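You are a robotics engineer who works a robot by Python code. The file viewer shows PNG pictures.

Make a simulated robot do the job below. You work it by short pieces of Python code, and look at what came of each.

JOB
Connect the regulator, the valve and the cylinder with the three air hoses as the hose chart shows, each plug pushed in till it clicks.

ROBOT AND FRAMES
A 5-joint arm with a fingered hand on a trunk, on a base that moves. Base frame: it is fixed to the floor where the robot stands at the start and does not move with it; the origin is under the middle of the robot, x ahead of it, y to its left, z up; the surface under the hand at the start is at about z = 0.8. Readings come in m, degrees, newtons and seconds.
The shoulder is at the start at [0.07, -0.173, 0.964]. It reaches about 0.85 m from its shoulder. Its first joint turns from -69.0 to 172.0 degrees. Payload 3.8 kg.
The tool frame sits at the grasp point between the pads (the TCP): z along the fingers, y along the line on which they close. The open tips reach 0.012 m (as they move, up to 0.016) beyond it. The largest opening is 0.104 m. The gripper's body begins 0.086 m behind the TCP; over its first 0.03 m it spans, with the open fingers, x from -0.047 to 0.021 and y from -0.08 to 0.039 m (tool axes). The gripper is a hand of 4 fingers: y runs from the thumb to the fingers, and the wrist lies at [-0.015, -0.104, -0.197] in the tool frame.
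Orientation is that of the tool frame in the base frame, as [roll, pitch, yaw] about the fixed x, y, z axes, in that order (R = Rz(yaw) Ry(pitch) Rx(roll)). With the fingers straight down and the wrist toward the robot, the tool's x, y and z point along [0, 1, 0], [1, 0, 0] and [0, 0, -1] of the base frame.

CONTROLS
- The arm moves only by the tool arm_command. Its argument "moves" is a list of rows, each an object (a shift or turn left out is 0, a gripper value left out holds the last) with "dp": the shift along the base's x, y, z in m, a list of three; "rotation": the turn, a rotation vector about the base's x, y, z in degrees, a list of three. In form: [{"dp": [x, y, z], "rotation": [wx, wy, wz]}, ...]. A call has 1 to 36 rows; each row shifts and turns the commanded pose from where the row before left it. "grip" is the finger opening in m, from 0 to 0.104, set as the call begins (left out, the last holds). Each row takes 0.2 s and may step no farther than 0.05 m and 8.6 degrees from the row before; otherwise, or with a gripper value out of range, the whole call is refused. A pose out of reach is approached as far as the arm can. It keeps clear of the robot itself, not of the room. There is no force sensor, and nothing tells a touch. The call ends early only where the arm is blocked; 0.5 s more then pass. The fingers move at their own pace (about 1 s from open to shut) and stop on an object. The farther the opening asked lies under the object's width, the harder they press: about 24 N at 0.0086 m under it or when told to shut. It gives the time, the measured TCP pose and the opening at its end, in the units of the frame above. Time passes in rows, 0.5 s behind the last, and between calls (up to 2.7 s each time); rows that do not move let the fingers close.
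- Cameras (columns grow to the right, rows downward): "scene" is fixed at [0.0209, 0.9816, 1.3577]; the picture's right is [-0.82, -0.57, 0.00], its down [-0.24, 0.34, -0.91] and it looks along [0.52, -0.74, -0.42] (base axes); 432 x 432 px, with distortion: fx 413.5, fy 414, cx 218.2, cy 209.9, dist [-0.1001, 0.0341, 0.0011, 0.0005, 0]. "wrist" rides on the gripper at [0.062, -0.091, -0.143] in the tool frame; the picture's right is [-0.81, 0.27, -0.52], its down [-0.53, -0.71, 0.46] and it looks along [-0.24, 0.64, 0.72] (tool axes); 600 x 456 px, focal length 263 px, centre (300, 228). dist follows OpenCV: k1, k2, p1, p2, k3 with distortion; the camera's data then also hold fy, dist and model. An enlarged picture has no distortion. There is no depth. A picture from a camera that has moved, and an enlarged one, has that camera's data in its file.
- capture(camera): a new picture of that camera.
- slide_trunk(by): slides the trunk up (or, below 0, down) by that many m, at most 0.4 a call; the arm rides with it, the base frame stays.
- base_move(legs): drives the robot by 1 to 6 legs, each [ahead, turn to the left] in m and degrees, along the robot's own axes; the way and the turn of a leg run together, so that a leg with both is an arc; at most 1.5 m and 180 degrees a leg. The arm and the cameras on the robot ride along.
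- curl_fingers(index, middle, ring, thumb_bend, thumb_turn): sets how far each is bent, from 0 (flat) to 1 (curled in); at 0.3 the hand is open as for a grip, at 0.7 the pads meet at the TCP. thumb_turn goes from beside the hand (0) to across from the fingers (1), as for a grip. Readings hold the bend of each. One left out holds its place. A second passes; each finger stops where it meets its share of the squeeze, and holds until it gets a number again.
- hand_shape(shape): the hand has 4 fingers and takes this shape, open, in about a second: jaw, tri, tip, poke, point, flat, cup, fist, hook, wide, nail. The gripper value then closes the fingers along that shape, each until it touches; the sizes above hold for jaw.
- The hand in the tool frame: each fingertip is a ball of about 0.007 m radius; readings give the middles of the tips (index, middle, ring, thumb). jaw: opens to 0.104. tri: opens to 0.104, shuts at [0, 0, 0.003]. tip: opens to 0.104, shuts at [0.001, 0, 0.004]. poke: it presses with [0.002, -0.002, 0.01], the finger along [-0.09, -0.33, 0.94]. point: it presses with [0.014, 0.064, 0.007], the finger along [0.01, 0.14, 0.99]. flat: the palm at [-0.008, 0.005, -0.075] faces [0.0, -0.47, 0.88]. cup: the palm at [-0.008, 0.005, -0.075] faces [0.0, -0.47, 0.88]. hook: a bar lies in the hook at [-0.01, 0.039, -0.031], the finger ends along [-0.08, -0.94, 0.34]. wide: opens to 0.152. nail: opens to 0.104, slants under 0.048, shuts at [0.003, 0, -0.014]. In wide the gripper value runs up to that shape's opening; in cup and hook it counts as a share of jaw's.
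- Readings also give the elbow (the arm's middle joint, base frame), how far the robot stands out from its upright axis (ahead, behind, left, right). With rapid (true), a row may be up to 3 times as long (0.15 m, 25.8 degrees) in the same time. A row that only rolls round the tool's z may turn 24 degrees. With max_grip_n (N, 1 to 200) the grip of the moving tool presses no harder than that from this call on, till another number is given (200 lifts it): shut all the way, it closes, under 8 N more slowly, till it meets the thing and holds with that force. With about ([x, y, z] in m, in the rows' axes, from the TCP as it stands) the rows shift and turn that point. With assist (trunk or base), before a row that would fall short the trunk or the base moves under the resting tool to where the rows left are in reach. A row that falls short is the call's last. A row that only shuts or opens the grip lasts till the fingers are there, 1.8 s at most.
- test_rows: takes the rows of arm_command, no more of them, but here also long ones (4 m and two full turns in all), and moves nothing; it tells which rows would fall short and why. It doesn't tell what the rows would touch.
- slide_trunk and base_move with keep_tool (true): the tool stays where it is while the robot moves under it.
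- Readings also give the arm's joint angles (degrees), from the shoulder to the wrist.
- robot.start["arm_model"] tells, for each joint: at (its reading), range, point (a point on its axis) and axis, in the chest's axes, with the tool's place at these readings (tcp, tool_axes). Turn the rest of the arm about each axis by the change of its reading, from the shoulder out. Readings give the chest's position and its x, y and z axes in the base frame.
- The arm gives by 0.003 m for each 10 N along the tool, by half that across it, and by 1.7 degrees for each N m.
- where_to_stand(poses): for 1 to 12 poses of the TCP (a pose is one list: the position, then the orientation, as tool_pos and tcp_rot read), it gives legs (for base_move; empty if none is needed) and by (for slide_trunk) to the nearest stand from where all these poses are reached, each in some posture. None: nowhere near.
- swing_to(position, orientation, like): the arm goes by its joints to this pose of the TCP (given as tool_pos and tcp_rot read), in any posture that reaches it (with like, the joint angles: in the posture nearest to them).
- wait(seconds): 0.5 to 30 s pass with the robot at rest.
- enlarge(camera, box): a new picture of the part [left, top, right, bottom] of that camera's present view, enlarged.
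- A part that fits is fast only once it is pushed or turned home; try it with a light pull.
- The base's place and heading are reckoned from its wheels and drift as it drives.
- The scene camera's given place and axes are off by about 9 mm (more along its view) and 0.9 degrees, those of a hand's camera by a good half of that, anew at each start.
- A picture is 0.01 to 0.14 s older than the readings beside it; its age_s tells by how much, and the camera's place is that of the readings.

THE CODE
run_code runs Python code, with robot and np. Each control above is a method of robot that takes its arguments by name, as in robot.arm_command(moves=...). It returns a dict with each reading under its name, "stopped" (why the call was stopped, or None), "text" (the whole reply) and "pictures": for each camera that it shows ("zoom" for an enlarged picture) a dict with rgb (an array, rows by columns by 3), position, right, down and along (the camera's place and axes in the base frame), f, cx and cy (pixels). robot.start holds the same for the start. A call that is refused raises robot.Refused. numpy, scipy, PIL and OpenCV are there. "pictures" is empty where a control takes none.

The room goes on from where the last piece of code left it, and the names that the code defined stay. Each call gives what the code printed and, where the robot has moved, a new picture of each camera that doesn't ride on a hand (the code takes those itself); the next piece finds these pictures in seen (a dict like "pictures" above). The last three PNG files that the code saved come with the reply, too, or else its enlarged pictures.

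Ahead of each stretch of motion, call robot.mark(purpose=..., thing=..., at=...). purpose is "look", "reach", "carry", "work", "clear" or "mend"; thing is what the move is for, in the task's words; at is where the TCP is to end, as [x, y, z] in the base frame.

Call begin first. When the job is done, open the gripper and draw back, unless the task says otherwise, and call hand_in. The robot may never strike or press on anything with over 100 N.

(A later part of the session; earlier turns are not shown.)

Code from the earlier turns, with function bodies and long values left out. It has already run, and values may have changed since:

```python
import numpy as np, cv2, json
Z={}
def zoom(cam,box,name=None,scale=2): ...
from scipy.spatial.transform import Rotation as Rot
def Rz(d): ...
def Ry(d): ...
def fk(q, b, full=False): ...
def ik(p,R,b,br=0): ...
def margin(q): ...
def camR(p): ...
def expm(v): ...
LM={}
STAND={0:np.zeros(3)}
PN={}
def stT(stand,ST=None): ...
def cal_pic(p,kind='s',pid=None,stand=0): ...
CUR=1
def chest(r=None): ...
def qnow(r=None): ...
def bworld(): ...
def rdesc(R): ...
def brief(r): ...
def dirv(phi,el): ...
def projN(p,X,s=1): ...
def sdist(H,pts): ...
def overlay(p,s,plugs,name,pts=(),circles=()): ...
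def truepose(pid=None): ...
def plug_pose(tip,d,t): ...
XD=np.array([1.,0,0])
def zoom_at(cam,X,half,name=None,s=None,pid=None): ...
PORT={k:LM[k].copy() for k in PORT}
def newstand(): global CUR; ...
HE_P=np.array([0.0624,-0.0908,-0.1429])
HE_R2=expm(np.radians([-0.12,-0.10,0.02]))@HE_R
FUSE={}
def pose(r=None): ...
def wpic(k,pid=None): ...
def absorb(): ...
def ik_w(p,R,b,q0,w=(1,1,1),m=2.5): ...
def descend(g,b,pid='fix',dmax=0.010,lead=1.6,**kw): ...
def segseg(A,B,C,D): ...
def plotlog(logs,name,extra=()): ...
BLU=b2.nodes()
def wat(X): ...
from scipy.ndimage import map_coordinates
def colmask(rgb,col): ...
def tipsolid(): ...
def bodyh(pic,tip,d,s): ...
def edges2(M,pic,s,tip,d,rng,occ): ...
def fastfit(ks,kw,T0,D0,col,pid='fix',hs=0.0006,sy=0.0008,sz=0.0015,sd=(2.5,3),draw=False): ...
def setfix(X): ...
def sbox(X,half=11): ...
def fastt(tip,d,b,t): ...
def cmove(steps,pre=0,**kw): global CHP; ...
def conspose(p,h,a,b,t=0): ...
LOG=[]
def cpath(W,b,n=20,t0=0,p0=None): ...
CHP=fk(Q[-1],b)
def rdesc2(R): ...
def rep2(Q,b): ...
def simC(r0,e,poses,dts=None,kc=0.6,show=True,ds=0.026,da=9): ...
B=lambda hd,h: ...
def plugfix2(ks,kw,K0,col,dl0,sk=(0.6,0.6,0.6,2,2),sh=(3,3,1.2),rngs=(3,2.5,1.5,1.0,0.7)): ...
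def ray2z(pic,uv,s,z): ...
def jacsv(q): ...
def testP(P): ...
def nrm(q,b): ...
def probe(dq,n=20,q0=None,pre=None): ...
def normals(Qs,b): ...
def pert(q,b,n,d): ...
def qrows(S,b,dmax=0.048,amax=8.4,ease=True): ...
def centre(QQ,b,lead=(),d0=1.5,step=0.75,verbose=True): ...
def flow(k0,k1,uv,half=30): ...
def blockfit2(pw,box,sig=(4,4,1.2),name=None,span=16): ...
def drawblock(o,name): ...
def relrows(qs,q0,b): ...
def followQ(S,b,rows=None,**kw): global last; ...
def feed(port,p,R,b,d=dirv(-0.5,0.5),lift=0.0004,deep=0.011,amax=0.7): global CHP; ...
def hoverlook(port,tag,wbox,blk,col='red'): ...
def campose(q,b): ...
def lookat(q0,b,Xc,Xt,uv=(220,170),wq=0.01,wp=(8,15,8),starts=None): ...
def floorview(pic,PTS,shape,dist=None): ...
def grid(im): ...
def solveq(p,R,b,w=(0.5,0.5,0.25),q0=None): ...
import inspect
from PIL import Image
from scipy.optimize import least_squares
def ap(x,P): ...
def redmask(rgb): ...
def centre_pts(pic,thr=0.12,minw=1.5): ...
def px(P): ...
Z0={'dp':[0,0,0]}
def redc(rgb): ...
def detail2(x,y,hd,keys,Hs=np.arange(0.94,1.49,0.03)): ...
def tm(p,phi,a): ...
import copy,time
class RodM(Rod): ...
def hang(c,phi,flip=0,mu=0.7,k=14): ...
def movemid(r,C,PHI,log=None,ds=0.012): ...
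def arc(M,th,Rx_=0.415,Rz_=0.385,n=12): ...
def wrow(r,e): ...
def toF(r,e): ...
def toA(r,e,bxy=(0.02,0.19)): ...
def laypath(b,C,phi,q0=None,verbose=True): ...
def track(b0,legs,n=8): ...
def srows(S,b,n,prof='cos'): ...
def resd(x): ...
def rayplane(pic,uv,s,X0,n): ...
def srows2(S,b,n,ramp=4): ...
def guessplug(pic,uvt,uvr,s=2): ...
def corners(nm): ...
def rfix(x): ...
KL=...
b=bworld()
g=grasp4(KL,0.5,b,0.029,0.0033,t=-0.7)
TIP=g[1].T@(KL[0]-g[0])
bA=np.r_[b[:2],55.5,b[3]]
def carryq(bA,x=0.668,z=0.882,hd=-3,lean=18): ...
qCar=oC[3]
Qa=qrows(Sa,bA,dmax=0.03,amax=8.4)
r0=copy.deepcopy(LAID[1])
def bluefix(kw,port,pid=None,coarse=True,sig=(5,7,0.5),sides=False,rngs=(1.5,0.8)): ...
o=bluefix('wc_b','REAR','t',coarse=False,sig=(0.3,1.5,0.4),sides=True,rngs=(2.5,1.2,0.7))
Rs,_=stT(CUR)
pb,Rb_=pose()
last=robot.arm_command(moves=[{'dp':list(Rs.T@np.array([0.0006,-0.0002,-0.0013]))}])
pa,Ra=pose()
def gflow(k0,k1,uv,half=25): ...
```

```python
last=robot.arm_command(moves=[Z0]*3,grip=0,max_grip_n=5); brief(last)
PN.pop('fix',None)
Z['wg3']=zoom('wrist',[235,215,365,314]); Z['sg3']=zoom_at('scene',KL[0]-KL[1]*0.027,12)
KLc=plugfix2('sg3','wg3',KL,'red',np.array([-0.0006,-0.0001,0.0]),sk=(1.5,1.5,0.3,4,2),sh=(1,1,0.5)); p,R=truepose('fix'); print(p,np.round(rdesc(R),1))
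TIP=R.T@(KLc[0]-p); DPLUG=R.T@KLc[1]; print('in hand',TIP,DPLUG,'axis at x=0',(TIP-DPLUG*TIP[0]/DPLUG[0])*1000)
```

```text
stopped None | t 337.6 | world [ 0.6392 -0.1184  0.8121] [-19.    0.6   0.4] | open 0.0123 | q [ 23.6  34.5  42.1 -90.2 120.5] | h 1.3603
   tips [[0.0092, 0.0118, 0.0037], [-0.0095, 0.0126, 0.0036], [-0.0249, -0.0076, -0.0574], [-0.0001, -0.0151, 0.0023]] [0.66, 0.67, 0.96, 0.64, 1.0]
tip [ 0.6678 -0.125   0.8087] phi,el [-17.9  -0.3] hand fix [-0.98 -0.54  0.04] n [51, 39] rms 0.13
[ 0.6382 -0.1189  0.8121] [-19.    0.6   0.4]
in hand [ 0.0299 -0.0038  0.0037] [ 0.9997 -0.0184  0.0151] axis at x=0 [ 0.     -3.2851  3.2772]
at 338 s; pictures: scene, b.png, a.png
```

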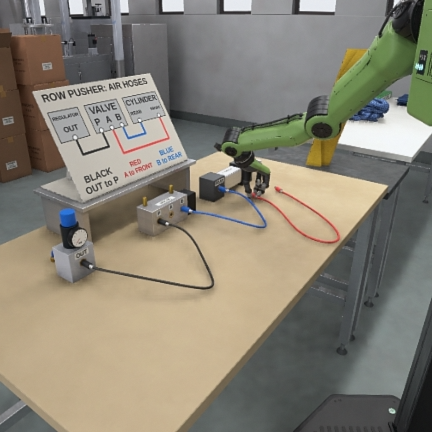

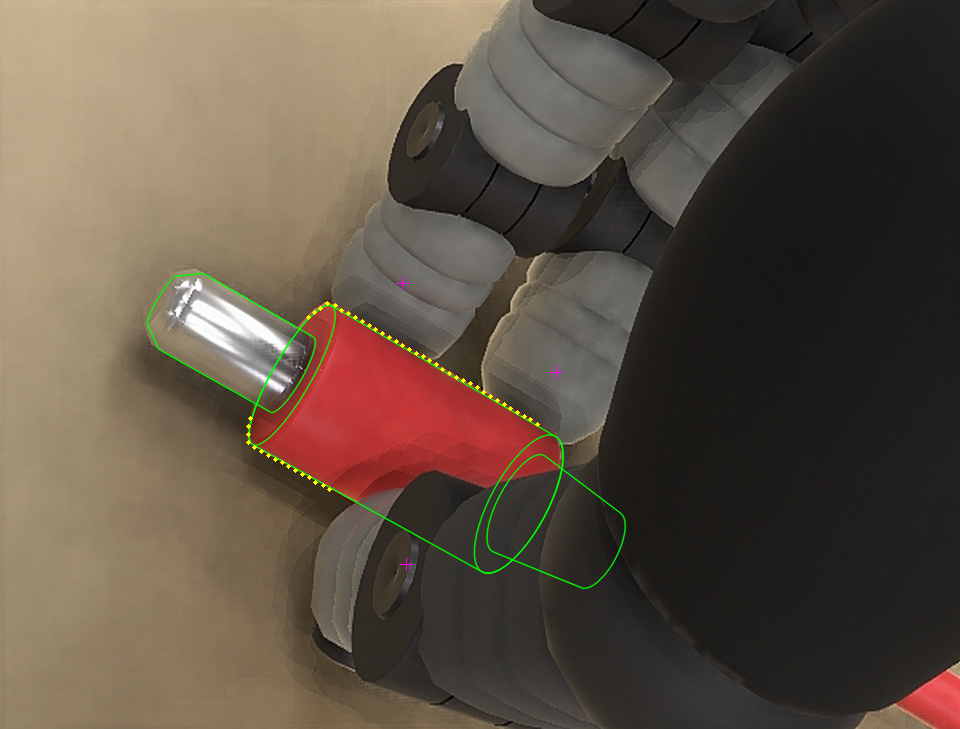

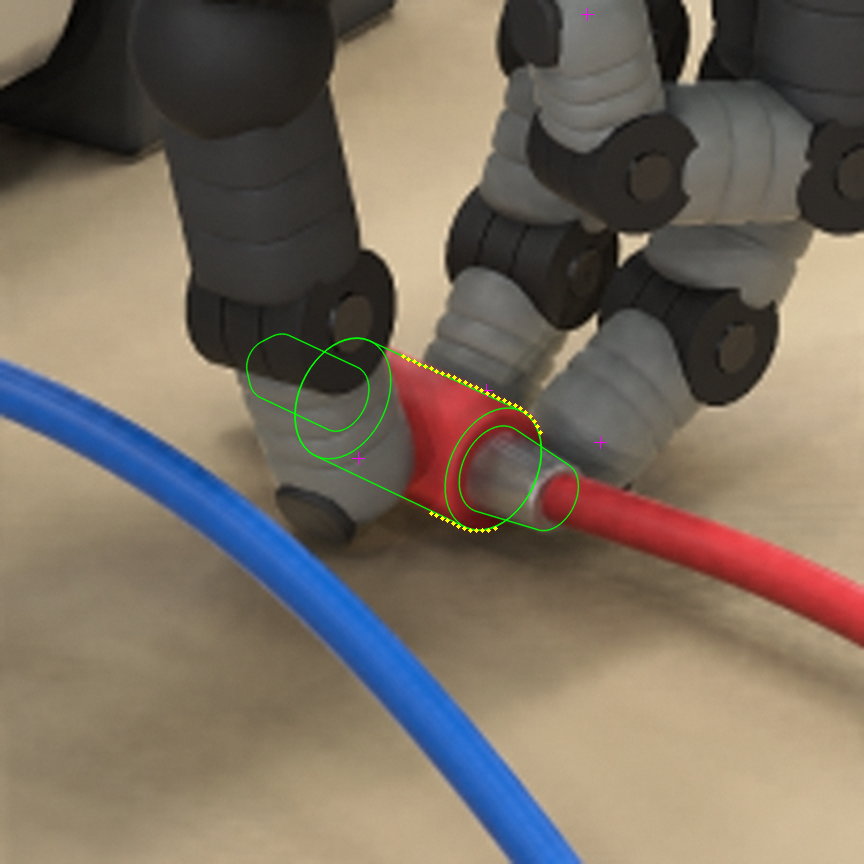

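```python
absorb(); b=bworld(); bA=np.r_[b[:2],56.5,b[3]]; p,R=truepose('fix'); qG=ik_w(p,R,b,qnow(),m=0.0); print(qG,fk(qG,b)[0]-p)
oC=conspose(np.array([0.667,0.2015,0.883]),9,17,bA,3); qCar=oC[3]; pc,Rc=fk(qCar,b); hc=rdesc2(Rc); print('carry',qCar,oC[2],pc,hc)
d0=rdesc2(R)
q1=conspose(p+[0,0.0005,0.013],d0[0],3,b,0)[3]
Wl=[[*fk(q1,b)[0],d0[0],3],[0.637,-0.112,0.847,-18,9],[0.634,-0.095,0.87,-17,14],[*pc,hc[0],hc[1]]]
Sl=cpath(Wl,b,24); Sl[0]=q1; Sl[-1]=qCar; Ql=qrows(Sl,b,dmax=0.036,amax=8.0); rep2([q1]+list(Ql),b)
rowsT=relrows([q1],qG,b); rowsL=relrows(Ql,q1,b); print(robot.test_rows(moves=rowsT+rowsL)['text'][:60])
Wa=[[0.667,0.2015,0.883,9,17],[0.674,0.2005,0.859,2,7],[0.683,0.199,0.845,-4,-2]]
Sa=np.array(cpath(Wa,bA,20,t0=3)); Sa[0]=qCar; Qa=qrows(Sa,bA,dmax=0.03,amax=8.4); rep2(Qa,bA)
poses=[fk(qG,b),fk(q1,b)]+[fk(q,b) for q in Ql]+[fk(qCar,b)]+[fk(qCar,np.r_[b[:2],h_,b[3]]) for h_ in np.linspace(b[2],bA[2],7)[1:]]+[fk(qCar,bA)]+[fk(q,bA) for q in Qa]+[fk(Qa[-1],bA)]
dts=[0,2]+[0.2]*len(Ql)+[0.5]+[0.3]*6+[0.7]+[0.2]*len(Qa)+[1.0]
rS,logS,MS,PtS=simC(r0,0,poses,dts,ds=0.014,da=6); plotlog(logS,'a.png',extra=[BLU])
for X in logS:
    a_,b_,v=segseg(X[:-1],X[1:],BLU[:-1],BLU[1:]); print(round(np.linalg.norm(v,axis=-1).min()*1000),end=' ')
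WB_=[210,180,360,294]; Z['wt']=zoom('wrist',WB_); t0=time.time(); o=fastfit(None,'wt',TIP,DPLUG,'red',sy=0.0015,sz=0.0005,sd=(6,3)); print('\nfit',time.time()-t0,o['T'],o['D'],o['c'],o['n'],o['rms'])
t0=time.time(); o=fastfit('sg3','wt',TIP,DPLUG,'red',sy=0.0012,sz=0.002,sd=(6,5)); print('fit2',time.time()-t0,o['T'],o['D'],o['c'],o['n'],o['rms'])
t0=time.time(); Z['wt2']=zoom('wrist',WB_); print('pic',time.time()-t0)
```

```text
[ 23.7491  34.584   41.8011 -90.1701 120.5888] [ 0.  0. -0.]
carry [   5.9797   35.7858   84.387  -104.0611  135.3644] 3.056578041788068 [ 0.6277 -0.0633  0.8832] (np.float64(-15.749451190047209), np.float64(16.980026741701987), np.float64(3.1916231102128196))
[ 20.  35.  49. -94. 123.] [ 0.638 -0.119  0.825] [-19.   3.  -1.] elbow [ 0.38 -0.04  1.11] clear 0.011
[ 16.  36.  57. -96. 126.] [ 0.638 -0.116  0.837] [-18.   6.  -1.] elbow [ 0.37 -0.05  1.1 ] clear 0.022
[  10.   37.   72. -101.  131.] [ 0.636 -0.102  0.863] [-17.  12.  -0.] elbow [ 0.35 -0.07  1.1 ] clear 0.048
[   7.   36.   81. -104.  135.] [ 0.631 -0.077  0.88 ] [-17.  16.   2.] elbow [ 0.33 -0.08  1.09] clear 0.065
[   6.   36.   84. -104.  135.] [ 0.628 -0.063  0.883] [-16.  17.   3.] elbow [ 0.33 -0.08  1.09] clear 0.068
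every row is in reach
fingertips at the last pose, as now be
[   9.   35.   79. -105.  134.] [0.669 0.201 0.874] [ 6. 14.  2.] elbow [0.4  0.08 1.09] clear 0.038
[  16.   33.   67. -105.  131.] [0.674 0.201 0.86 ] [2. 8. 1.] elbow [0.42 0.12 1.1 ] clear 0.029
[  25.   33.   51. -104.  128.] [0.68 0.2  0.85] [-2.  1.  0.] elbow [0.43 0.15 1.11] clear 0.021
[  30.   32.   42. -102.  126.] [0.683 0.199 0.845] [-4. -2.  0.] elbow [0.45 0.17 1.13] clear 0.018
[[ 0  0  0  0  0  0  0  0  0  0  0  0  0  0  0  0  0 -1 -1]
 [-1 -1 -1 -1 -1 -1 -1 -1  0  0  0  0  0  0 -1 -1 -2 -3 -2]
 [-1 -1 -1  0  1  1  1  2  3  4  4  5  5  5  5  6  7  7  7]
 [ 0 -2 -2 -2 -2 -2 -3 -3 -3 -3 -3 -3 -3 -3 -3 -3 -4 -4 -5]]
  rows 19 max My 2.5 max M 7.6 creep max/end 5.4 -5.4 other end [ 0.6   -0.236  0.809] [-56.   0.]
90 90 86 83 72 58 52 52 28 18 15 15 18 38 39 39 41 43 44 44 
fit 0.12213015556335449 [ 0.0299 -0.0038  0.0038] [ 0.9997 -0.0157  0.0176] [-3.3  3.3] [50] 0.10707989545445193
fit2 0.1971428394317627 [ 0.0299 -0.0035  0.0042] [ 0.9995 -0.0077  0.0296] [-3.3  3.3] [52, 40] 0.10749353193938688
pic 0.8314516544342041
at 338 s; pictures: scene, a.png
```

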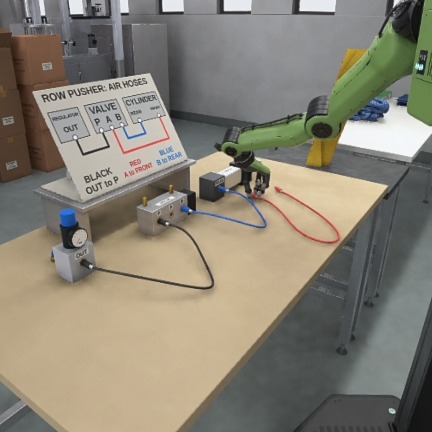

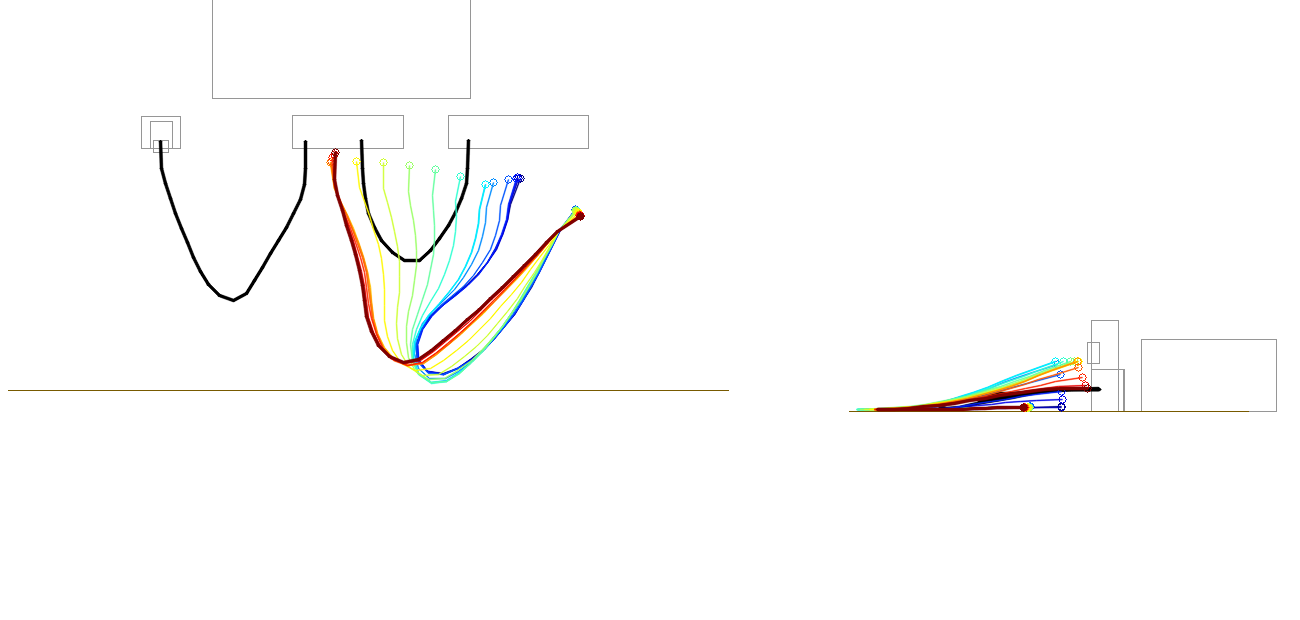

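```python
def wshot(k,box):
    w=robot.enlarge(camera='wrist',box=box)['pictures']['zoom']; Z[k]=w; key=last['time_s']
    if key not in FUSE:
        p,R=np.array(last['tool_pos']),Rot.from_euler('xyz',last['tcp_rot'],degrees=True).as_matrix()
        Rc=camR(w)@HE_R2.T; Rm=expm(0.5*Rot.from_matrix(Rc@R.T).as_rotvec())@R; FUSE[key]=((p+np.array(w['position'])-Rm@HE_P)/2,Rm)
def faredge(k):
    """how far the plug has sunk in the pinch (mm at the thumb) and its tilt, from its far edge"""
    pw=wpic(k); p,R=truepose(); tip,d=p+R@TIP,R@DPLUG; M=cv2.GaussianBlur(colmask(pw['rgb'],'red').astype(np.float32),(0,0),0.8)
    E=edges2(M,pw,1.6,tip,d,3.0,tipsolid()); a_,b_=projN(pw,np.array([tip-d*0.016,tip-d*0.036]),1.6); ax=(b_-a_); n=np.array([ax[1],-ax[0]])/np.linalg.norm(ax); n*=np.sign(-n[1])
    l=(E-a_)@ax/(ax@ax); off=(E-a_)@n; k_=(off>0)&(l>0.1)&(l<0.95); co=np.polyfit(l[k_],off[k_],1)
    sens=(projN(pw,tip-d*0.03+R[:,2]*0.001,1.6)[0]-projN(pw,tip-d*0.03,1.6)[0])@n
    return np.polyval(co,0.7)/sens,np.degrees(co[0]/sens/20),k_.sum()
def rotin(T,D,yaw,pit):
    c=T-D*T[0]/D[0]; A=Rz(-yaw)@Ry(pit); return c+A@(T-c),A@D
def carryA():
    global last,TIP,DPLUG,LOG
    LOG={}
    last=robot.arm_command(moves=rowsT); t1=last['time_s']; wshot('t1',WB_)
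    last=robot.wait(seconds=1.0); t2=last['time_s']; wshot('t2',WB_); e1,e2=faredge('t1'),faredge('t2'); rate=(e2[0]-e1[0])/(t2-t1); LOG['test']=(faredge('wt'),e1,e2,t2-t1,rate)
    if rate>0.13: last=robot.arm_command(moves=relrows([qG],q1,b)); return 'creeps; set down'
    last=robot.arm_command(moves=rowsL); LOG['lift']=(last['time_s'],last['opening'])
    if last['opening']<0.008 or last['stopped'] or 'short' in last['text']: return 'after lift: '+last['text'][:300]
    tn=(bA[2]-b[2])/1.018; last=robot.base_move(legs=[[0,tn]]); LOG['turn']=(last['time_s'],last['opening'],last['robot x, y, heading'])
    if last['opening']<0.008 or last['stopped']: return 'after turn: '+last['text'][:300]
    newstand(); STAND[CUR][2]+=np.radians(0.018*tn); PN.pop('fix',None); wshot('a1',WB_)
    ob=bluefix('a1','B'); LOG['b1']=ob
    if ob is None or ob['rms']>0.5 or ob['n']<35: return 'blue plug not found'
    setfix(truepose()[0]+ob['dl']); absorb(); bb=bworld()
    o=fastfit(None,'a1',TIP,DPLUG,'red',sy=0.001,sz=0.001,sd=(4,3)); LOG['f1']=o
    if o['n'][0]>=15 and o['rms']<1: TIP,DPLUG=o['T'],o['D']
    TIP,DPLUG=rotin(TIP,DPLUG,0.5,1.5)
    e=truepose('fix')[0]-fk(qCar,bb)[0]; tgt=PORT['A']+[-0.0075,0,0.0008]; d=dirv(0,1.5)
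    t=fastt(tgt-e,d,bb,1.0); qe=ik(*plug_pose(tgt-e,d,t),bb)[0]; pend,Rend=plug_pose(tgt,d,t); LOG['qe']=(qe,t,e)
    if not np.isfinite(qe).all() or margin(qe)<2: return 'no pose'
    w=np.linspace(0,1,len(Sa))[:,None]; dq=qe-Sa[-1]; S_=Sa+dq*w
    last=robot.arm_command(moves=relrows(qrows(S_,bb,dmax=0.03,amax=8.4),qCar,bb),grip=0.0,max_grip_n=7); LOG['appr']=(last['time_s'],last['opening'])
    if last['opening']<0.008 or last['stopped'] or 'short' in last['text']: return 'after approach: '+last['text'][:300]
    wshot('a2',WB_); Z['sa2']=robot.enlarge(camera='scene',box=sbox(pend-XD*0.003))['pictures']['zoom']
    X=0.5*(truepose('fix')[0]+pend); setfix(X)
    ob=bluefix('a2','B','fix',coarse=False,sig=(0.3,1.5,0.4),sides=True,rngs=(2.5,1.2,0.7)); LOG['b2']=ob
    if ob is not None and ob['rms']<0.4 and ob['n']>=12: setfix(X+ob['dl'])
    o=fastfit('sa2','a2',TIP,DPLUG,'red',sy=0.0012,sz=0.002,sd=(4,5)); LOG['f2']=o
    if o['n'][0]<10 or o['rms']>1.2: return 'plug fit poor'
    TIP,DPLUG=o['T'],o['D']; p,R=truepose('fix'); p=p+o['dl']; R=expm(0.5*Rot.from_matrix(Rend@R.T).as_rotvec())@R; tip=p+R@TIP; LOG['tip']=((tip-PORT['A'])*1000,R@DPLUG)
    if np.abs((tip-PORT['A'])[1:]).max()>0.007: return 'tip far off'
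    feed('A',p,R,bb,deep=0.013); return 'fed'
robot.mark(purpose='carry',thing='red hose: first plug to valve port A',at=wat([0.70,0.2,0.845]))
res_=carryA(); print(res_)
for k,v in LOG.items():
    print(k, {a_:v[a_] for a_ in v if a_ in('dl','n','rms','coarse','area','T','D','c')} if isinstance(v,dict) else v)
brief(last)
Z['wz']=zoom('wrist',WB_,'b.png',1.6); Z['sz']=zoom_at('scene',truepose()[0]+truepose()[1]@TIP*0.3,14,'a.png')
```

```text
stopped None | t 344.7 | world [0.694  0.2008 0.8447] [-0.4  1.5  2.4] | open 0.0114 | q [ 26.9  32.5  48.  -99.4 125.4] | h 1.3612
   tips [[0.0084, 0.0109, 0.0042], [-0.0094, 0.012, 0.0043], [-0.0243, -0.0048, -0.064], [-0.0014, -0.0138, 0.0016]] [0.66, 0.67, 1.0, 0.65, 1.0]
   meas-cmd [ 0.6654 -0.5307  0.321 ] [-0.4035  0.147   0.0195]
stopped None | t 345.8 | world [0.7011 0.2007 0.8463] [-0.5  1.5  3.2] | open 0.0098 | q [ 29.2  32.7  44.  -97.1 124.4] | h 1.3607
   tips [[0.0081, 0.01, 0.004], [-0.0094, 0.0112, 0.0027], [-0.0246, -0.003, -0.0662], [-0.0014, -0.0126, 0.0029]] [0.68, 0.68, 1.0, 0.65, 1.0]
   meas-cmd [-2.4353 -0.5174  1.2944] [-0.0638  0.0733 -0.1067]
fed
test ((np.float64(-14.018926253785013), np.float64(1.0690857426261706), np.int64(22)), (np.float64(-14.774381242915938), np.float64(5.819963898788352), np.int64(22)), (np.float64(-14.759789452476301), np.float64(5.855064491312479), np.int64(22)), 1.0, np.float64(0.014591790439636654))
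lift (340.8, 0.0111)
turn (342.6, 0.0116, [0.0281, 0.1579, 54.1])
b1 {'coarse': array([ 0.348 , -0.1231,  0.    ]), 'area': np.float64(0.98), 'dl': array([ 0.0006, -0.0001,  0.0001]), 'n': 86, 'rms': 0.11050812925867713}
f1 {'T': array([ 0.0298, -0.0025,  0.0041]), 'D': array([0.9997, 0.001 , 0.0228]), 'dl': array([0., 0., 0.]), 'n': [49], 'rms': 0.22391204817855265, 'c': array([-2.5,  3.4])}
qe (array([  25.0037,   32.1672,   51.3394, -101.9813,  126.1989]), np.float64(1.4279137686953125), array([-0.0006,  0.0022, -0.0028]))
appr (343.8, 0.0114)
b2 {'dl': array([0.    , 0.0004, 0.    ]), 'n': 36, 'rms': 0.11330886125378217}
f2 {'T': array([ 0.0294, -0.002 ,  0.0047]), 'D': array([0.9996, 0.0028, 0.027 ]), 'dl': array([ 0.0003,  0.0003, -0.0002]), 'n': [50, 33], 'rms': 0.274211004812194, 'c': array([-2. ,  3.9])}
tip (array([-7.9809,  0.4533, -1.6048]), array([ 0.9999, -0.0091, -0.0066]))
stopped None | t 345.8 | world [0.7011 0.2007 0.8463] [-0.5  1.5  3.2] | open 0.0098 | q [ 29.2  32.7  44.  -97.1 124.4] | h 1.3607
   tips [[0.0081, 0.01, 0.004], [-0.0094, 0.0112, 0.0027], [-0.0246, -0.003, -0.0662], [-0.0014, -0.0126, 0.0029]] [0.68, 0.68, 1.0, 0.65, 1.0]
at 346 s; pictures: scene, b.png, a.png
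```

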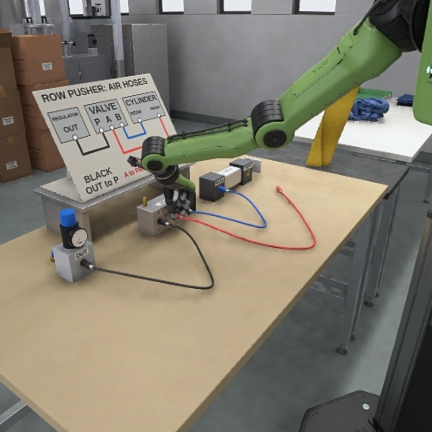

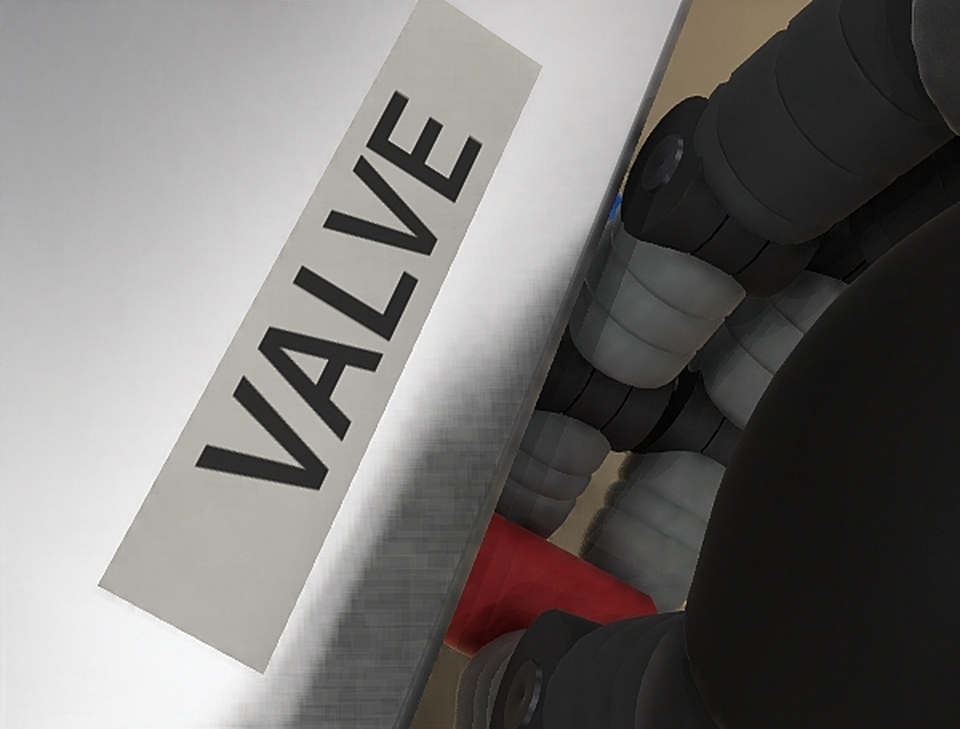

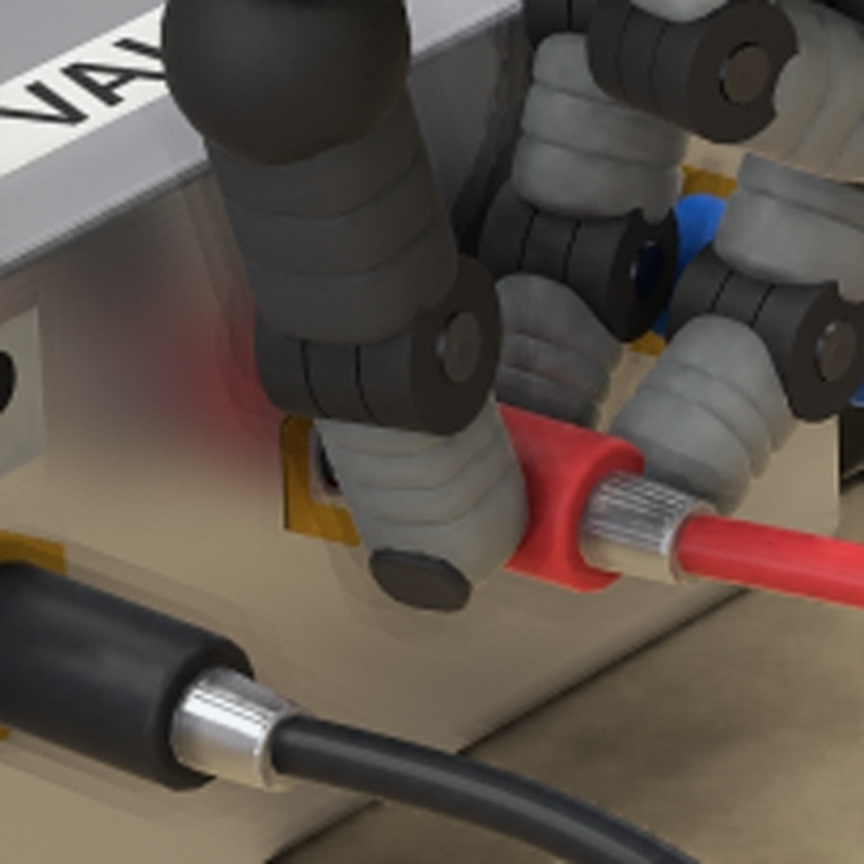

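```python
def depthfit(ks,port,dep0=0.009,col='red',name='a.png'):
    pic=cal_pic(Z[ks]); M=cv2.GaussianBlur(colmask(pic['rgb'],col).astype(np.float32),(0,0),0.8); O=PORT[port]; x=np.array([dep0*1000,0,0,0,0.]); occ=tipsolid()
    un=lambda x:(O+np.array([0,x[3],x[4]])/1000+dirv(x[1],x[2])*x[0]/1000,dirv(x[1],x[2]))
    for rng in (4,2.5,1.5,0.8):
        E=edges2(M,pic,2,*un(x),rng,occ); mm=np.linalg.norm(O-pic['position'])/pic['f']/2*1000
        x=least_squares(lambda x:np.r_[x[1]/2,x[2]/2,x[3]/0.3,x[4]/0.3,(sdist(bodyh(pic,*un(x),2),E)*mm-0.05)/0.6],x,loss='soft_l1').x
    overlay(pic,2,[un(x)],name); im=np.array(Image.open(name))
    for w in E: cv2.circle(im,(int(w[0]),int(w[1])),2,(255,255,0),-1)
    Image.fromarray(im).save(name); print('depth, heading, el, dy, dz',x.round(2),'n',len(E)); return un(x)
Z['sz']=zoom_at('scene',PORT['A']-XD*0.018,12); Z['wz']=zoom('wrist',WB_)
KA=depthfit('sz','A'); overlay(wpic('wz','fix'),1.6,[KA],'b.png',pts=[LM['v_ftr']+[0,y_,0] for y_ in np.arange(0.04,0.12,0.01)])
p,R=truepose('fix'); print(p,'in hand',R.T@(KA[0]-p),CHP[0],np.round(rdesc(CHP[1]),1),last['time_s'])
```

```text
depth, heading, el, dy, dz [ 8.43  0.73 -1.48 -0.05  0.09] n 34
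[0.7015 0.2007 0.8472] in hand [ 0.0268 -0.0027  0.0071] [0.7035 0.2021 0.8454] [-0.4  1.8  3.5] 345.8
at 346 s; pictures: a.png, b.png
```

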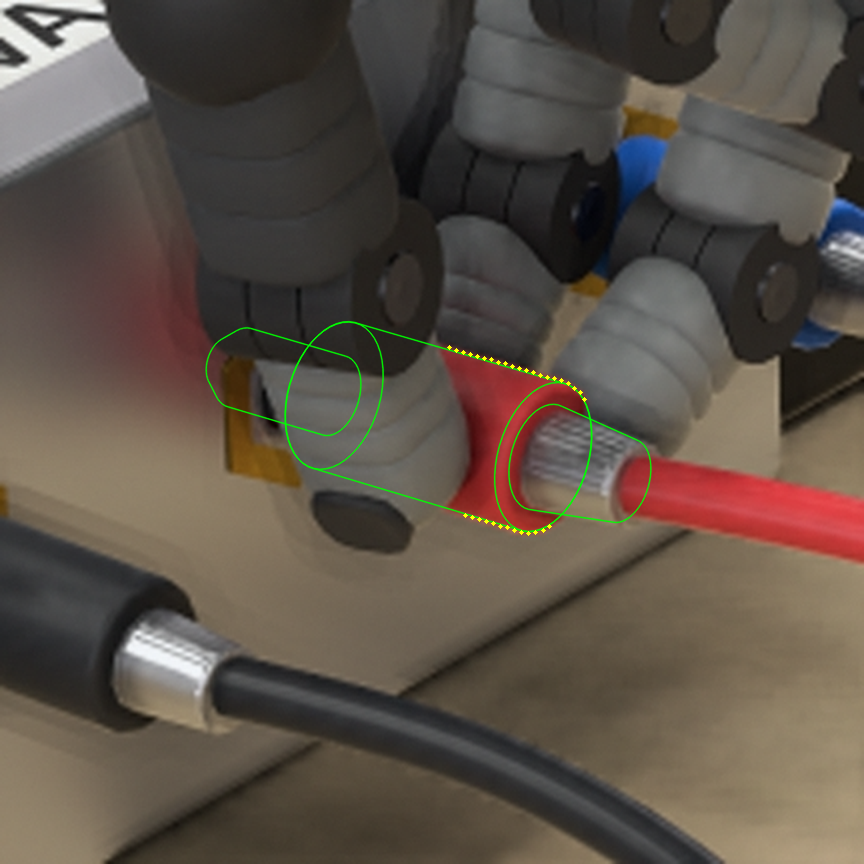

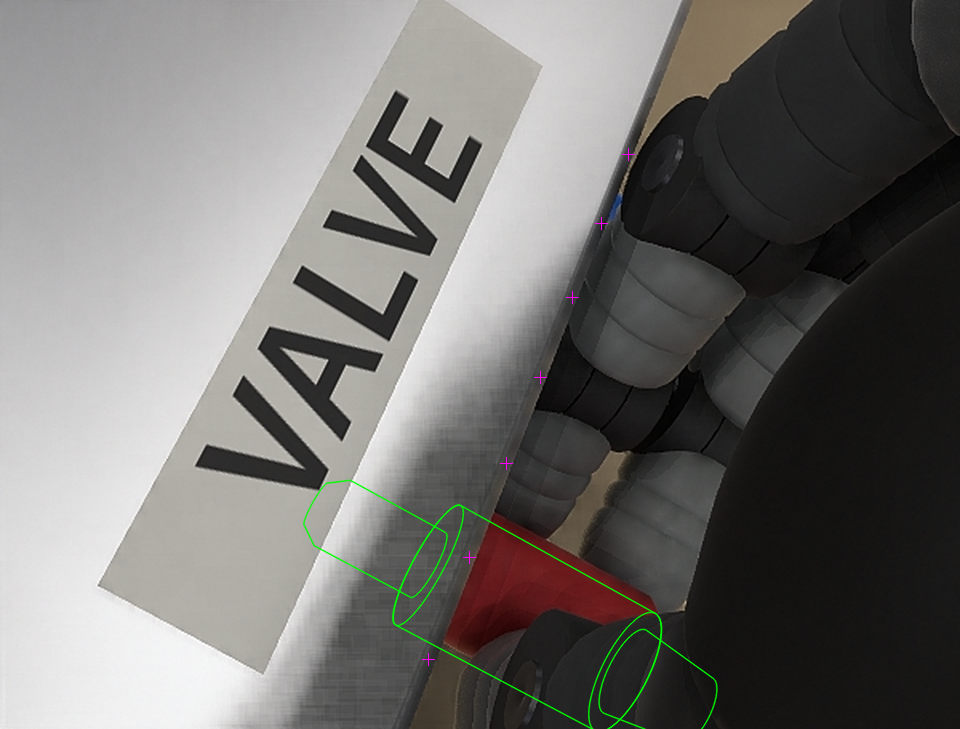

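```python
bworld0=bworld()
robot.mark(purpose='work',thing='red plug in valve port A: push it in till it clicks',at=wat([0.70,0.202,0.844]))
cmove([(-0.0022,0,0)])
cmove([(-0.0035,-0.0002,-0.0006,0,1.0),(-0.0040,-0.0002,-0.0007,0.3,1.2)],pre=1,grip=0.021)
Z['sz']=zoom_at('scene',PORT['A']-XD*0.018,12); Z['wz']=zoom('wrist',WB_)
KA=depthfit('sz','A',0.0084); p,R=truepose('fix'); overlay(wpic('wz','fix'),1.6,[KA],'b.png',pts=[LM['v_ftr']+[0,y_,0] for y_ in np.arange(0.04,0.12,0.01)]+[p+R@np.array(f) for f in last['fingertips']])
print(p,'in hand',R.T@(KA[0]-p),R.T@KA[1])
```

```text
stopped None | t 346.2 | world [0.701  0.2025 0.8458] [-0.4  1.5  3.2] | open 0.0098 | q [ 28.8  32.7  44.7 -97.5 124.6] | h 1.3601
   tips [[0.0087, 0.0103, 0.0037], [-0.0094, 0.0112, 0.0027], [-0.0246, -0.003, -0.0662], [-0.0014, -0.0126, 0.0029]] [0.68, 0.67, 1.0, 0.65, 1.0]
   meas-cmd [ 2.0964  1.7219 -0.5061] [-0.0517 -0.0789  0.0566]
   commanded [0.7013 0.2021 0.8454] [-0.4  1.8  3.6] lag mm [-0.3  0.4  0.4] chest ['chest position: [0.0265, 0.1565, 1.3601]']
stopped None | t 348.0 | world [0.6959 0.2013 0.8443] [0.1 3.9 2.8] | open 0.0218 | q [ 24.7  32.5  51.5 -99.  127. ] | h 1.36
   tips [[0.0086, 0.0172, 0.0042], [-0.0095, 0.0181, 0.0037], [-0.0246, -0.0067, -0.056], [0.0001, -0.0178, 0.0031]] [0.62, 0.62, 0.96, 0.61, 1.0]
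   meas-cmd [ 2.4455 -0.9493 -0.1536] [-0.0216 -0.1792  0.2649]
   commanded [0.6938 0.2017 0.8441] [-0.1  4.   3.2] lag mm [ 2.1 -0.5  0.2] chest ['chest position: [0.0279, 0.1561, 1.36]']
depth, heading, el, dy, dz [ 9.1   0.22 -0.41  0.   -0.01] n 30
[0.6963 0.2012 0.8452] in hand [ 0.0325 -0.002   0.0066] [0.9971 0.0024 0.0755]
at 348 s; pictures: scene, a.png, b.png
```

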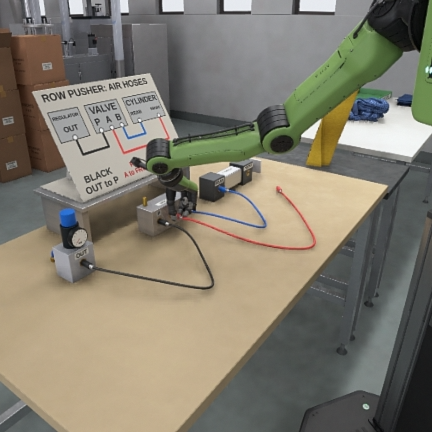

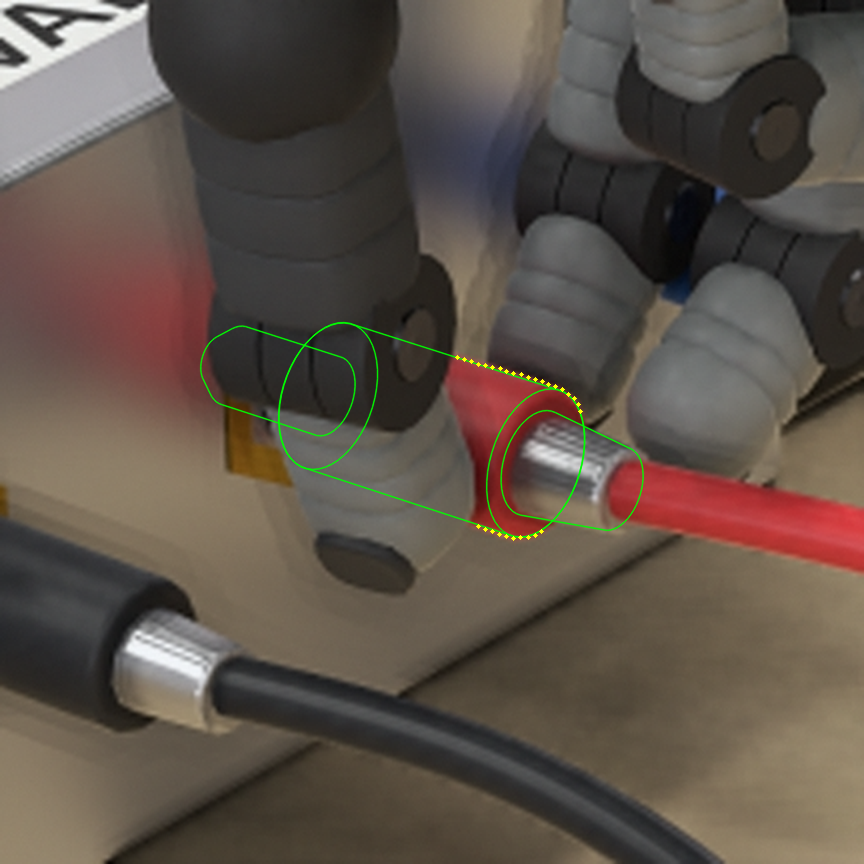

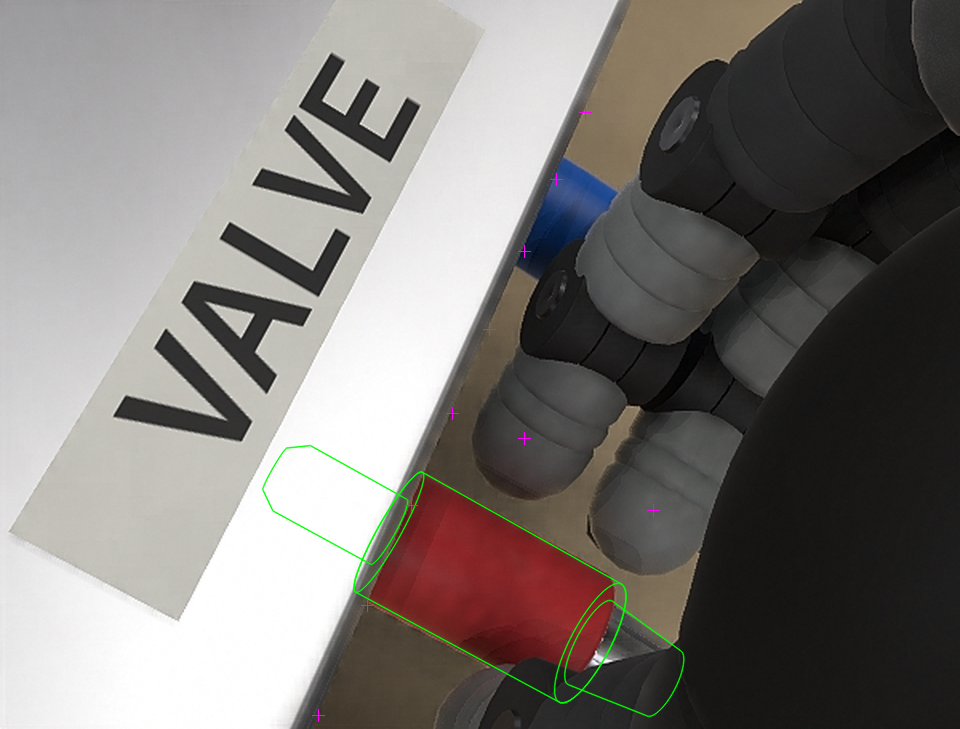

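```python
cmove([(0.0036,0.0003,0),(0.0037,0.0004,0),(0.0037,0.0003,0)],pre=2,grip=0.0,max_grip_n=20)
Z['sz']=zoom_at('scene',PORT['A']-XD*0.018,12); Z['wz']=zoom('wrist',WB_)
KA=depthfit('sz','A',0.013); p,R=truepose('fix'); overlay(wpic('wz','fix'),1.6,[KA],'b.png',pts=[LM['v_ftr']+[0,y_,0] for y_ in np.arange(0.04,0.12,0.01)]+[p+R@np.array(f) for f in last['fingertips']])
print(p,'in hand',R.T@(KA[0]-p),R.T@KA[1]); Z['szA1']=Z['sz']
```

```text
stopped None | t 349.9 | world [0.6969 0.2003 0.8434] [-0.5  3.4  3.2] | open 0.0065 | q [ 26.8  32.5  47.5 -97.4 126.4] | h 1.3619
   tips [[0.0101, 0.0091, 0.0041], [-0.0075, 0.0084, 0.0031], [-0.0252, -0.0062, -0.0638], [-0.0017, -0.0129, 0.0029]] [0.68, 0.69, 1.0, 0.65, 1.0]
   meas-cmd [-10.0863  -1.6588  -0.8957] [-0.5175  0.5565 -0.6598]
   commanded [0.7048 0.2027 0.8441] [-0.1  4.   4.1] lag mm [-7.9 -2.4 -0.7] chest ['chest position: [0.0234, 0.1556, 1.3619]']
depth, heading, el, dy, dz [ 2.95  0.06  0.04 -0.01  0.01] n 18
[0.6973 0.2002 0.8443] in hand [ 0.0255 -0.0032  0.005 ] [ 0.9982 -0.0061  0.0589]
at 350 s; pictures: scene, a.png, b.png
```

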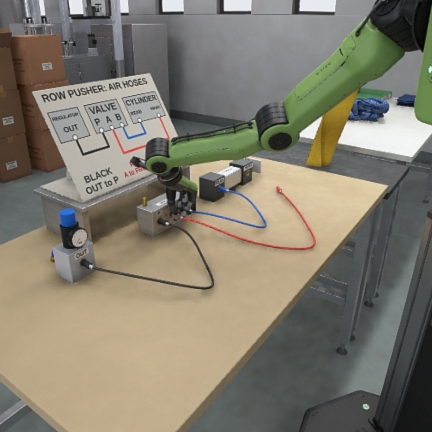

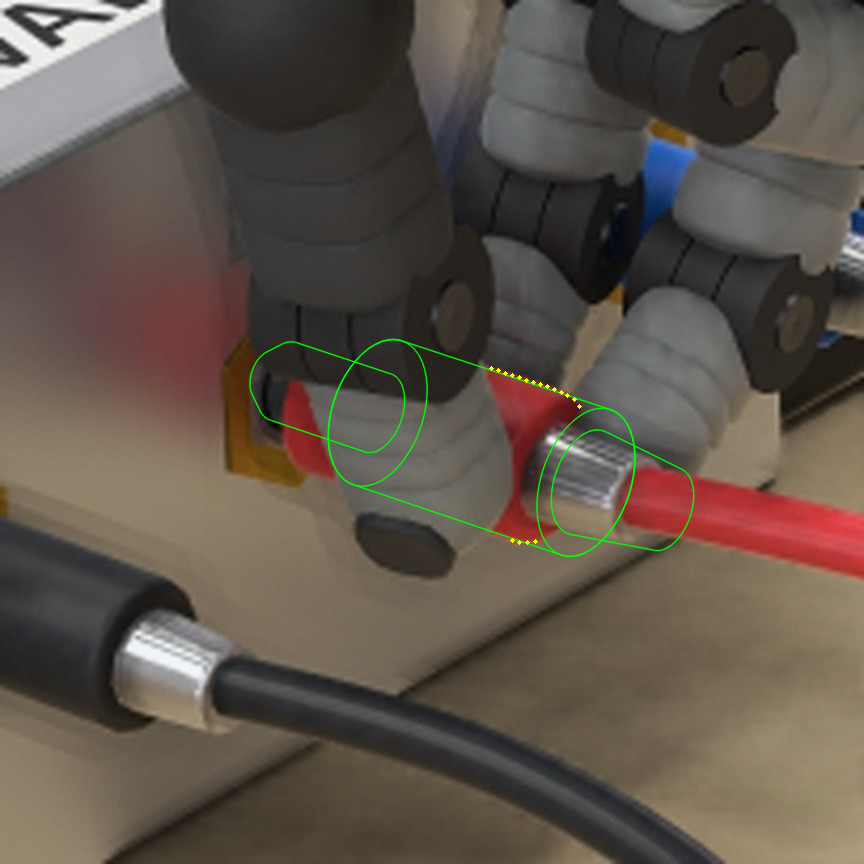

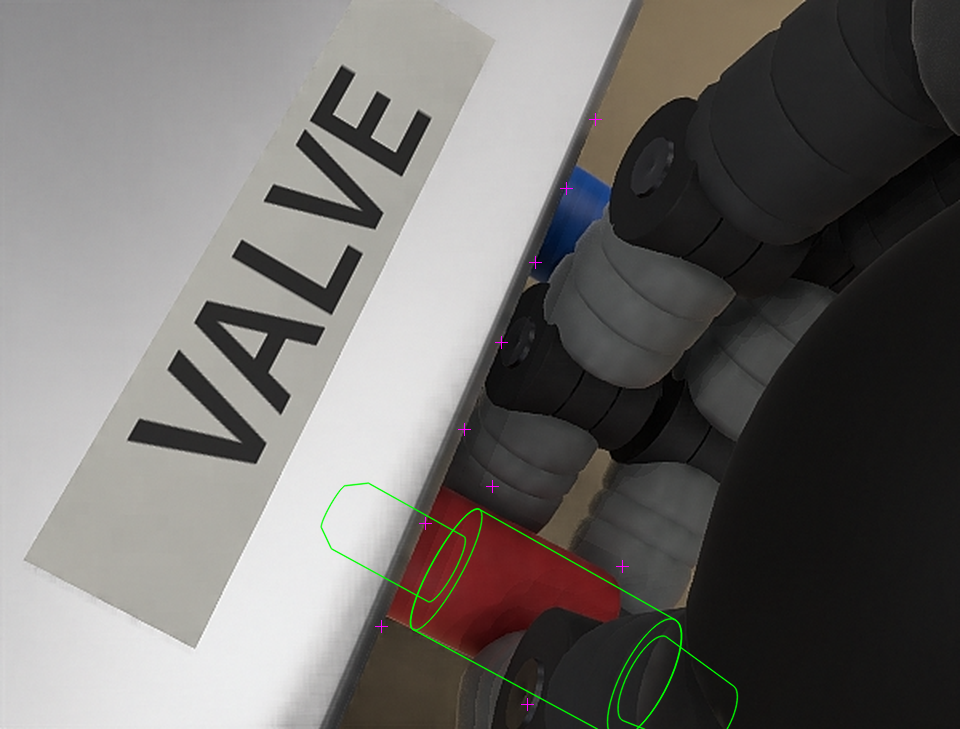

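```python
cmove([(0.003,-0.0005,0)])
Z['sz']=zoom_at('scene',PORT['A']-XD*0.018,12); Z['wz']=zoom('wrist',WB_,'b.png',1.6)
overlay(cal_pic(Z['sz']),2,[(PORT['A']+XD*0.0138,XD)],'a.png'); print('ferrule shift',gflow('szA1','sz',(300,243),22),'px/mm along x',projN(cal_pic(Z['sz']),PORT['A']+XD*0.001)-projN(cal_pic(Z['sz']),PORT['A']))
```

```text
stopped None | t 350.5 | world [0.6975 0.1995 0.843 ] [-0.6  3.1  3.3] | open 0.0065 | q [ 27.6  32.5  46.  -96.7 126. ] | h 1.3604
   tips [[0.0097, 0.0081, 0.0035], [-0.0075, 0.0084, 0.0031], [-0.0254, -0.0048, -0.0658], [-0.0024, -0.0131, 0.0016]] [0.68, 0.68, 1.0, 0.65, 1.0]
   meas-cmd [-2.3685 -0.2515 -0.3701] [-0.0383  0.303  -0.0789]
   commanded [0.7078 0.2022 0.8441] [-0.1  4.   4.3] lag mm [-10.2  -2.8  -1. ] chest ['chest position: [0.0204, 0.1553, 1.3604]']
ferrule shift [-0.16  0.04] px/mm along x [[-3.9927 -1.3326]]
at 351 s; pictures: scene, b.png, a.png
```

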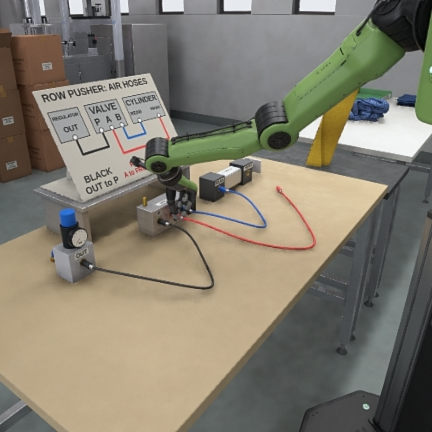

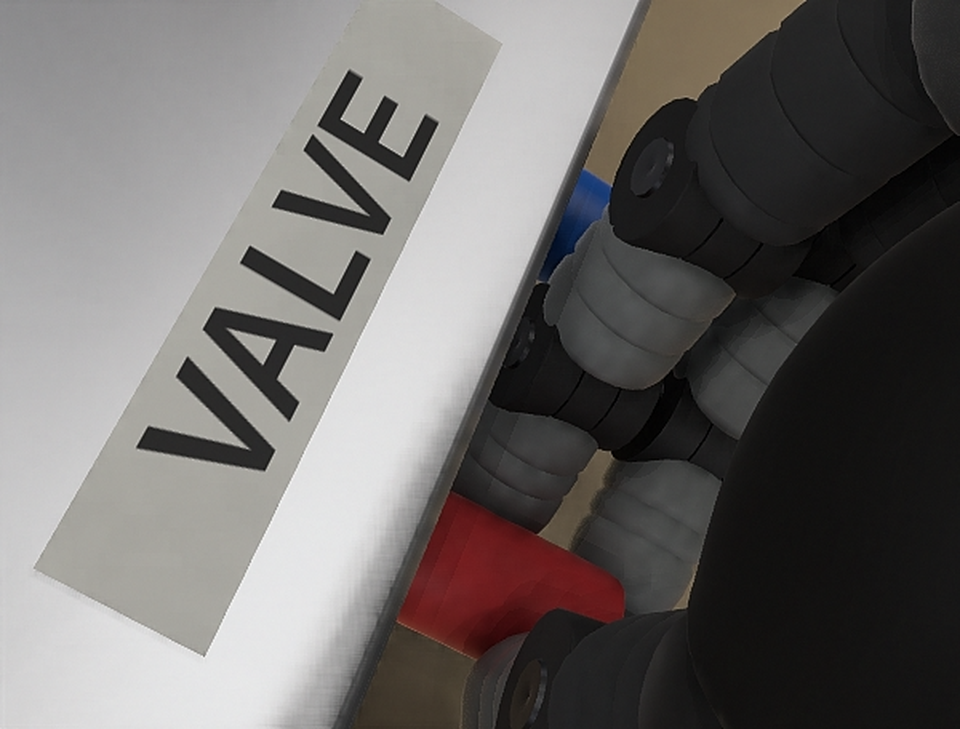

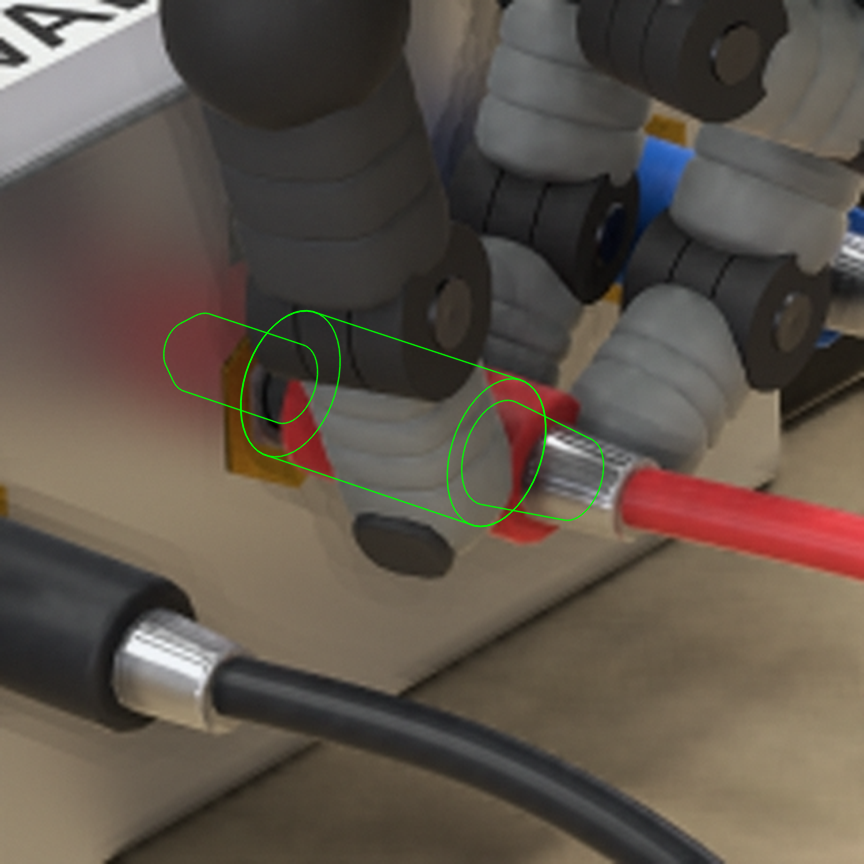

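```python
print(last['text'])
qc=ik(*CHP,bworld0)[0]; print('commanded q',qc,'measured',qnow()); print('fk(measured q, old chest) - commanded',(fk(qnow(),bworld0)[0]-CHP[0])*1000); print(bworld0,bworld())
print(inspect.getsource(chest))
```

```text
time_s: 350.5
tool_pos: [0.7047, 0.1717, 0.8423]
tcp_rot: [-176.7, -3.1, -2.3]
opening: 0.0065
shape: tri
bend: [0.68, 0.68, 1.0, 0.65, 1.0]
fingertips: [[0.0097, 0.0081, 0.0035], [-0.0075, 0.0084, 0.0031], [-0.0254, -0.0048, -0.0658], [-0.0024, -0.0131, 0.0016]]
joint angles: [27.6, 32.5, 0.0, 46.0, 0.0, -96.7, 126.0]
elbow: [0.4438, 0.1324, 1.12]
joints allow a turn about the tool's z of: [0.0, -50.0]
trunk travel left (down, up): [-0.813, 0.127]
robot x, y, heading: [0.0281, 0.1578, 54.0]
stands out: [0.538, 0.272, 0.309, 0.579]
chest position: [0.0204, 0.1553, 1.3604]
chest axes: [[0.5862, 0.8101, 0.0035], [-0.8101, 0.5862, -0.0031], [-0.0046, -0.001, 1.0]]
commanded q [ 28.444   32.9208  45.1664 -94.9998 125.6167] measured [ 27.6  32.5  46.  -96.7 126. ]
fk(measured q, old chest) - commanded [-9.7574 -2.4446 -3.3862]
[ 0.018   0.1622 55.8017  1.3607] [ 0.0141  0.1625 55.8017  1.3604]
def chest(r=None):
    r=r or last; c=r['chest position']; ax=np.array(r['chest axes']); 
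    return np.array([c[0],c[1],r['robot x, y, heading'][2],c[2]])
at 351 s; pictures: none, as the robot has not moved
```

```python
Z['szA2']=Z['sz']; Z['wzA2']=Z['wz']
cmove([(0.0,0.002,0)]); print(last['chest axes'][2],last['robot x, y, heading'])
Z['sz']=zoom_at('scene',PORT['A']-XD*0.018,12); Z['wz']=zoom('wrist',WB_,'b.png',1.6)
overlay(cal_pic(Z['sz']),2,[(PORT['A']+XD*0.0138,XD)],'a.png'); print('ferrule shift',gflow('szA2','sz',(300,243),22))
```

```text
stopped None | t 351.1 | world [0.7003 0.2029 0.8439] [-0.7  3.3  3.6] | open 0.0064 | q [ 27.8  32.6  46.  -96.6 126.2] | h 1.3614
   tips [[0.01, 0.0102, 0.0042], [-0.0075, 0.0084, 0.0031], [-0.0254, -0.0048, -0.0658], [-0.0009, -0.0131, 0.0029]] [0.67, 0.69, 1.0, 0.66, 1.0]
   meas-cmd [2.7906 1.3638 0.8246] [ 0.0566 -0.2004 -0.1867]
   commanded [0.7078 0.2042 0.8441] [-0.1  4.   4.5] lag mm [-7.5 -1.3 -0.2] chest ['chest position: [0.0229, 0.1561, 1.3614]']
[-0.0031, -0.0009, 1.0] [0.0282, 0.158, 54.0]
ferrule shift [-22.07  -6.28]
at 351 s; pictures: scene, b.png, a.png
```

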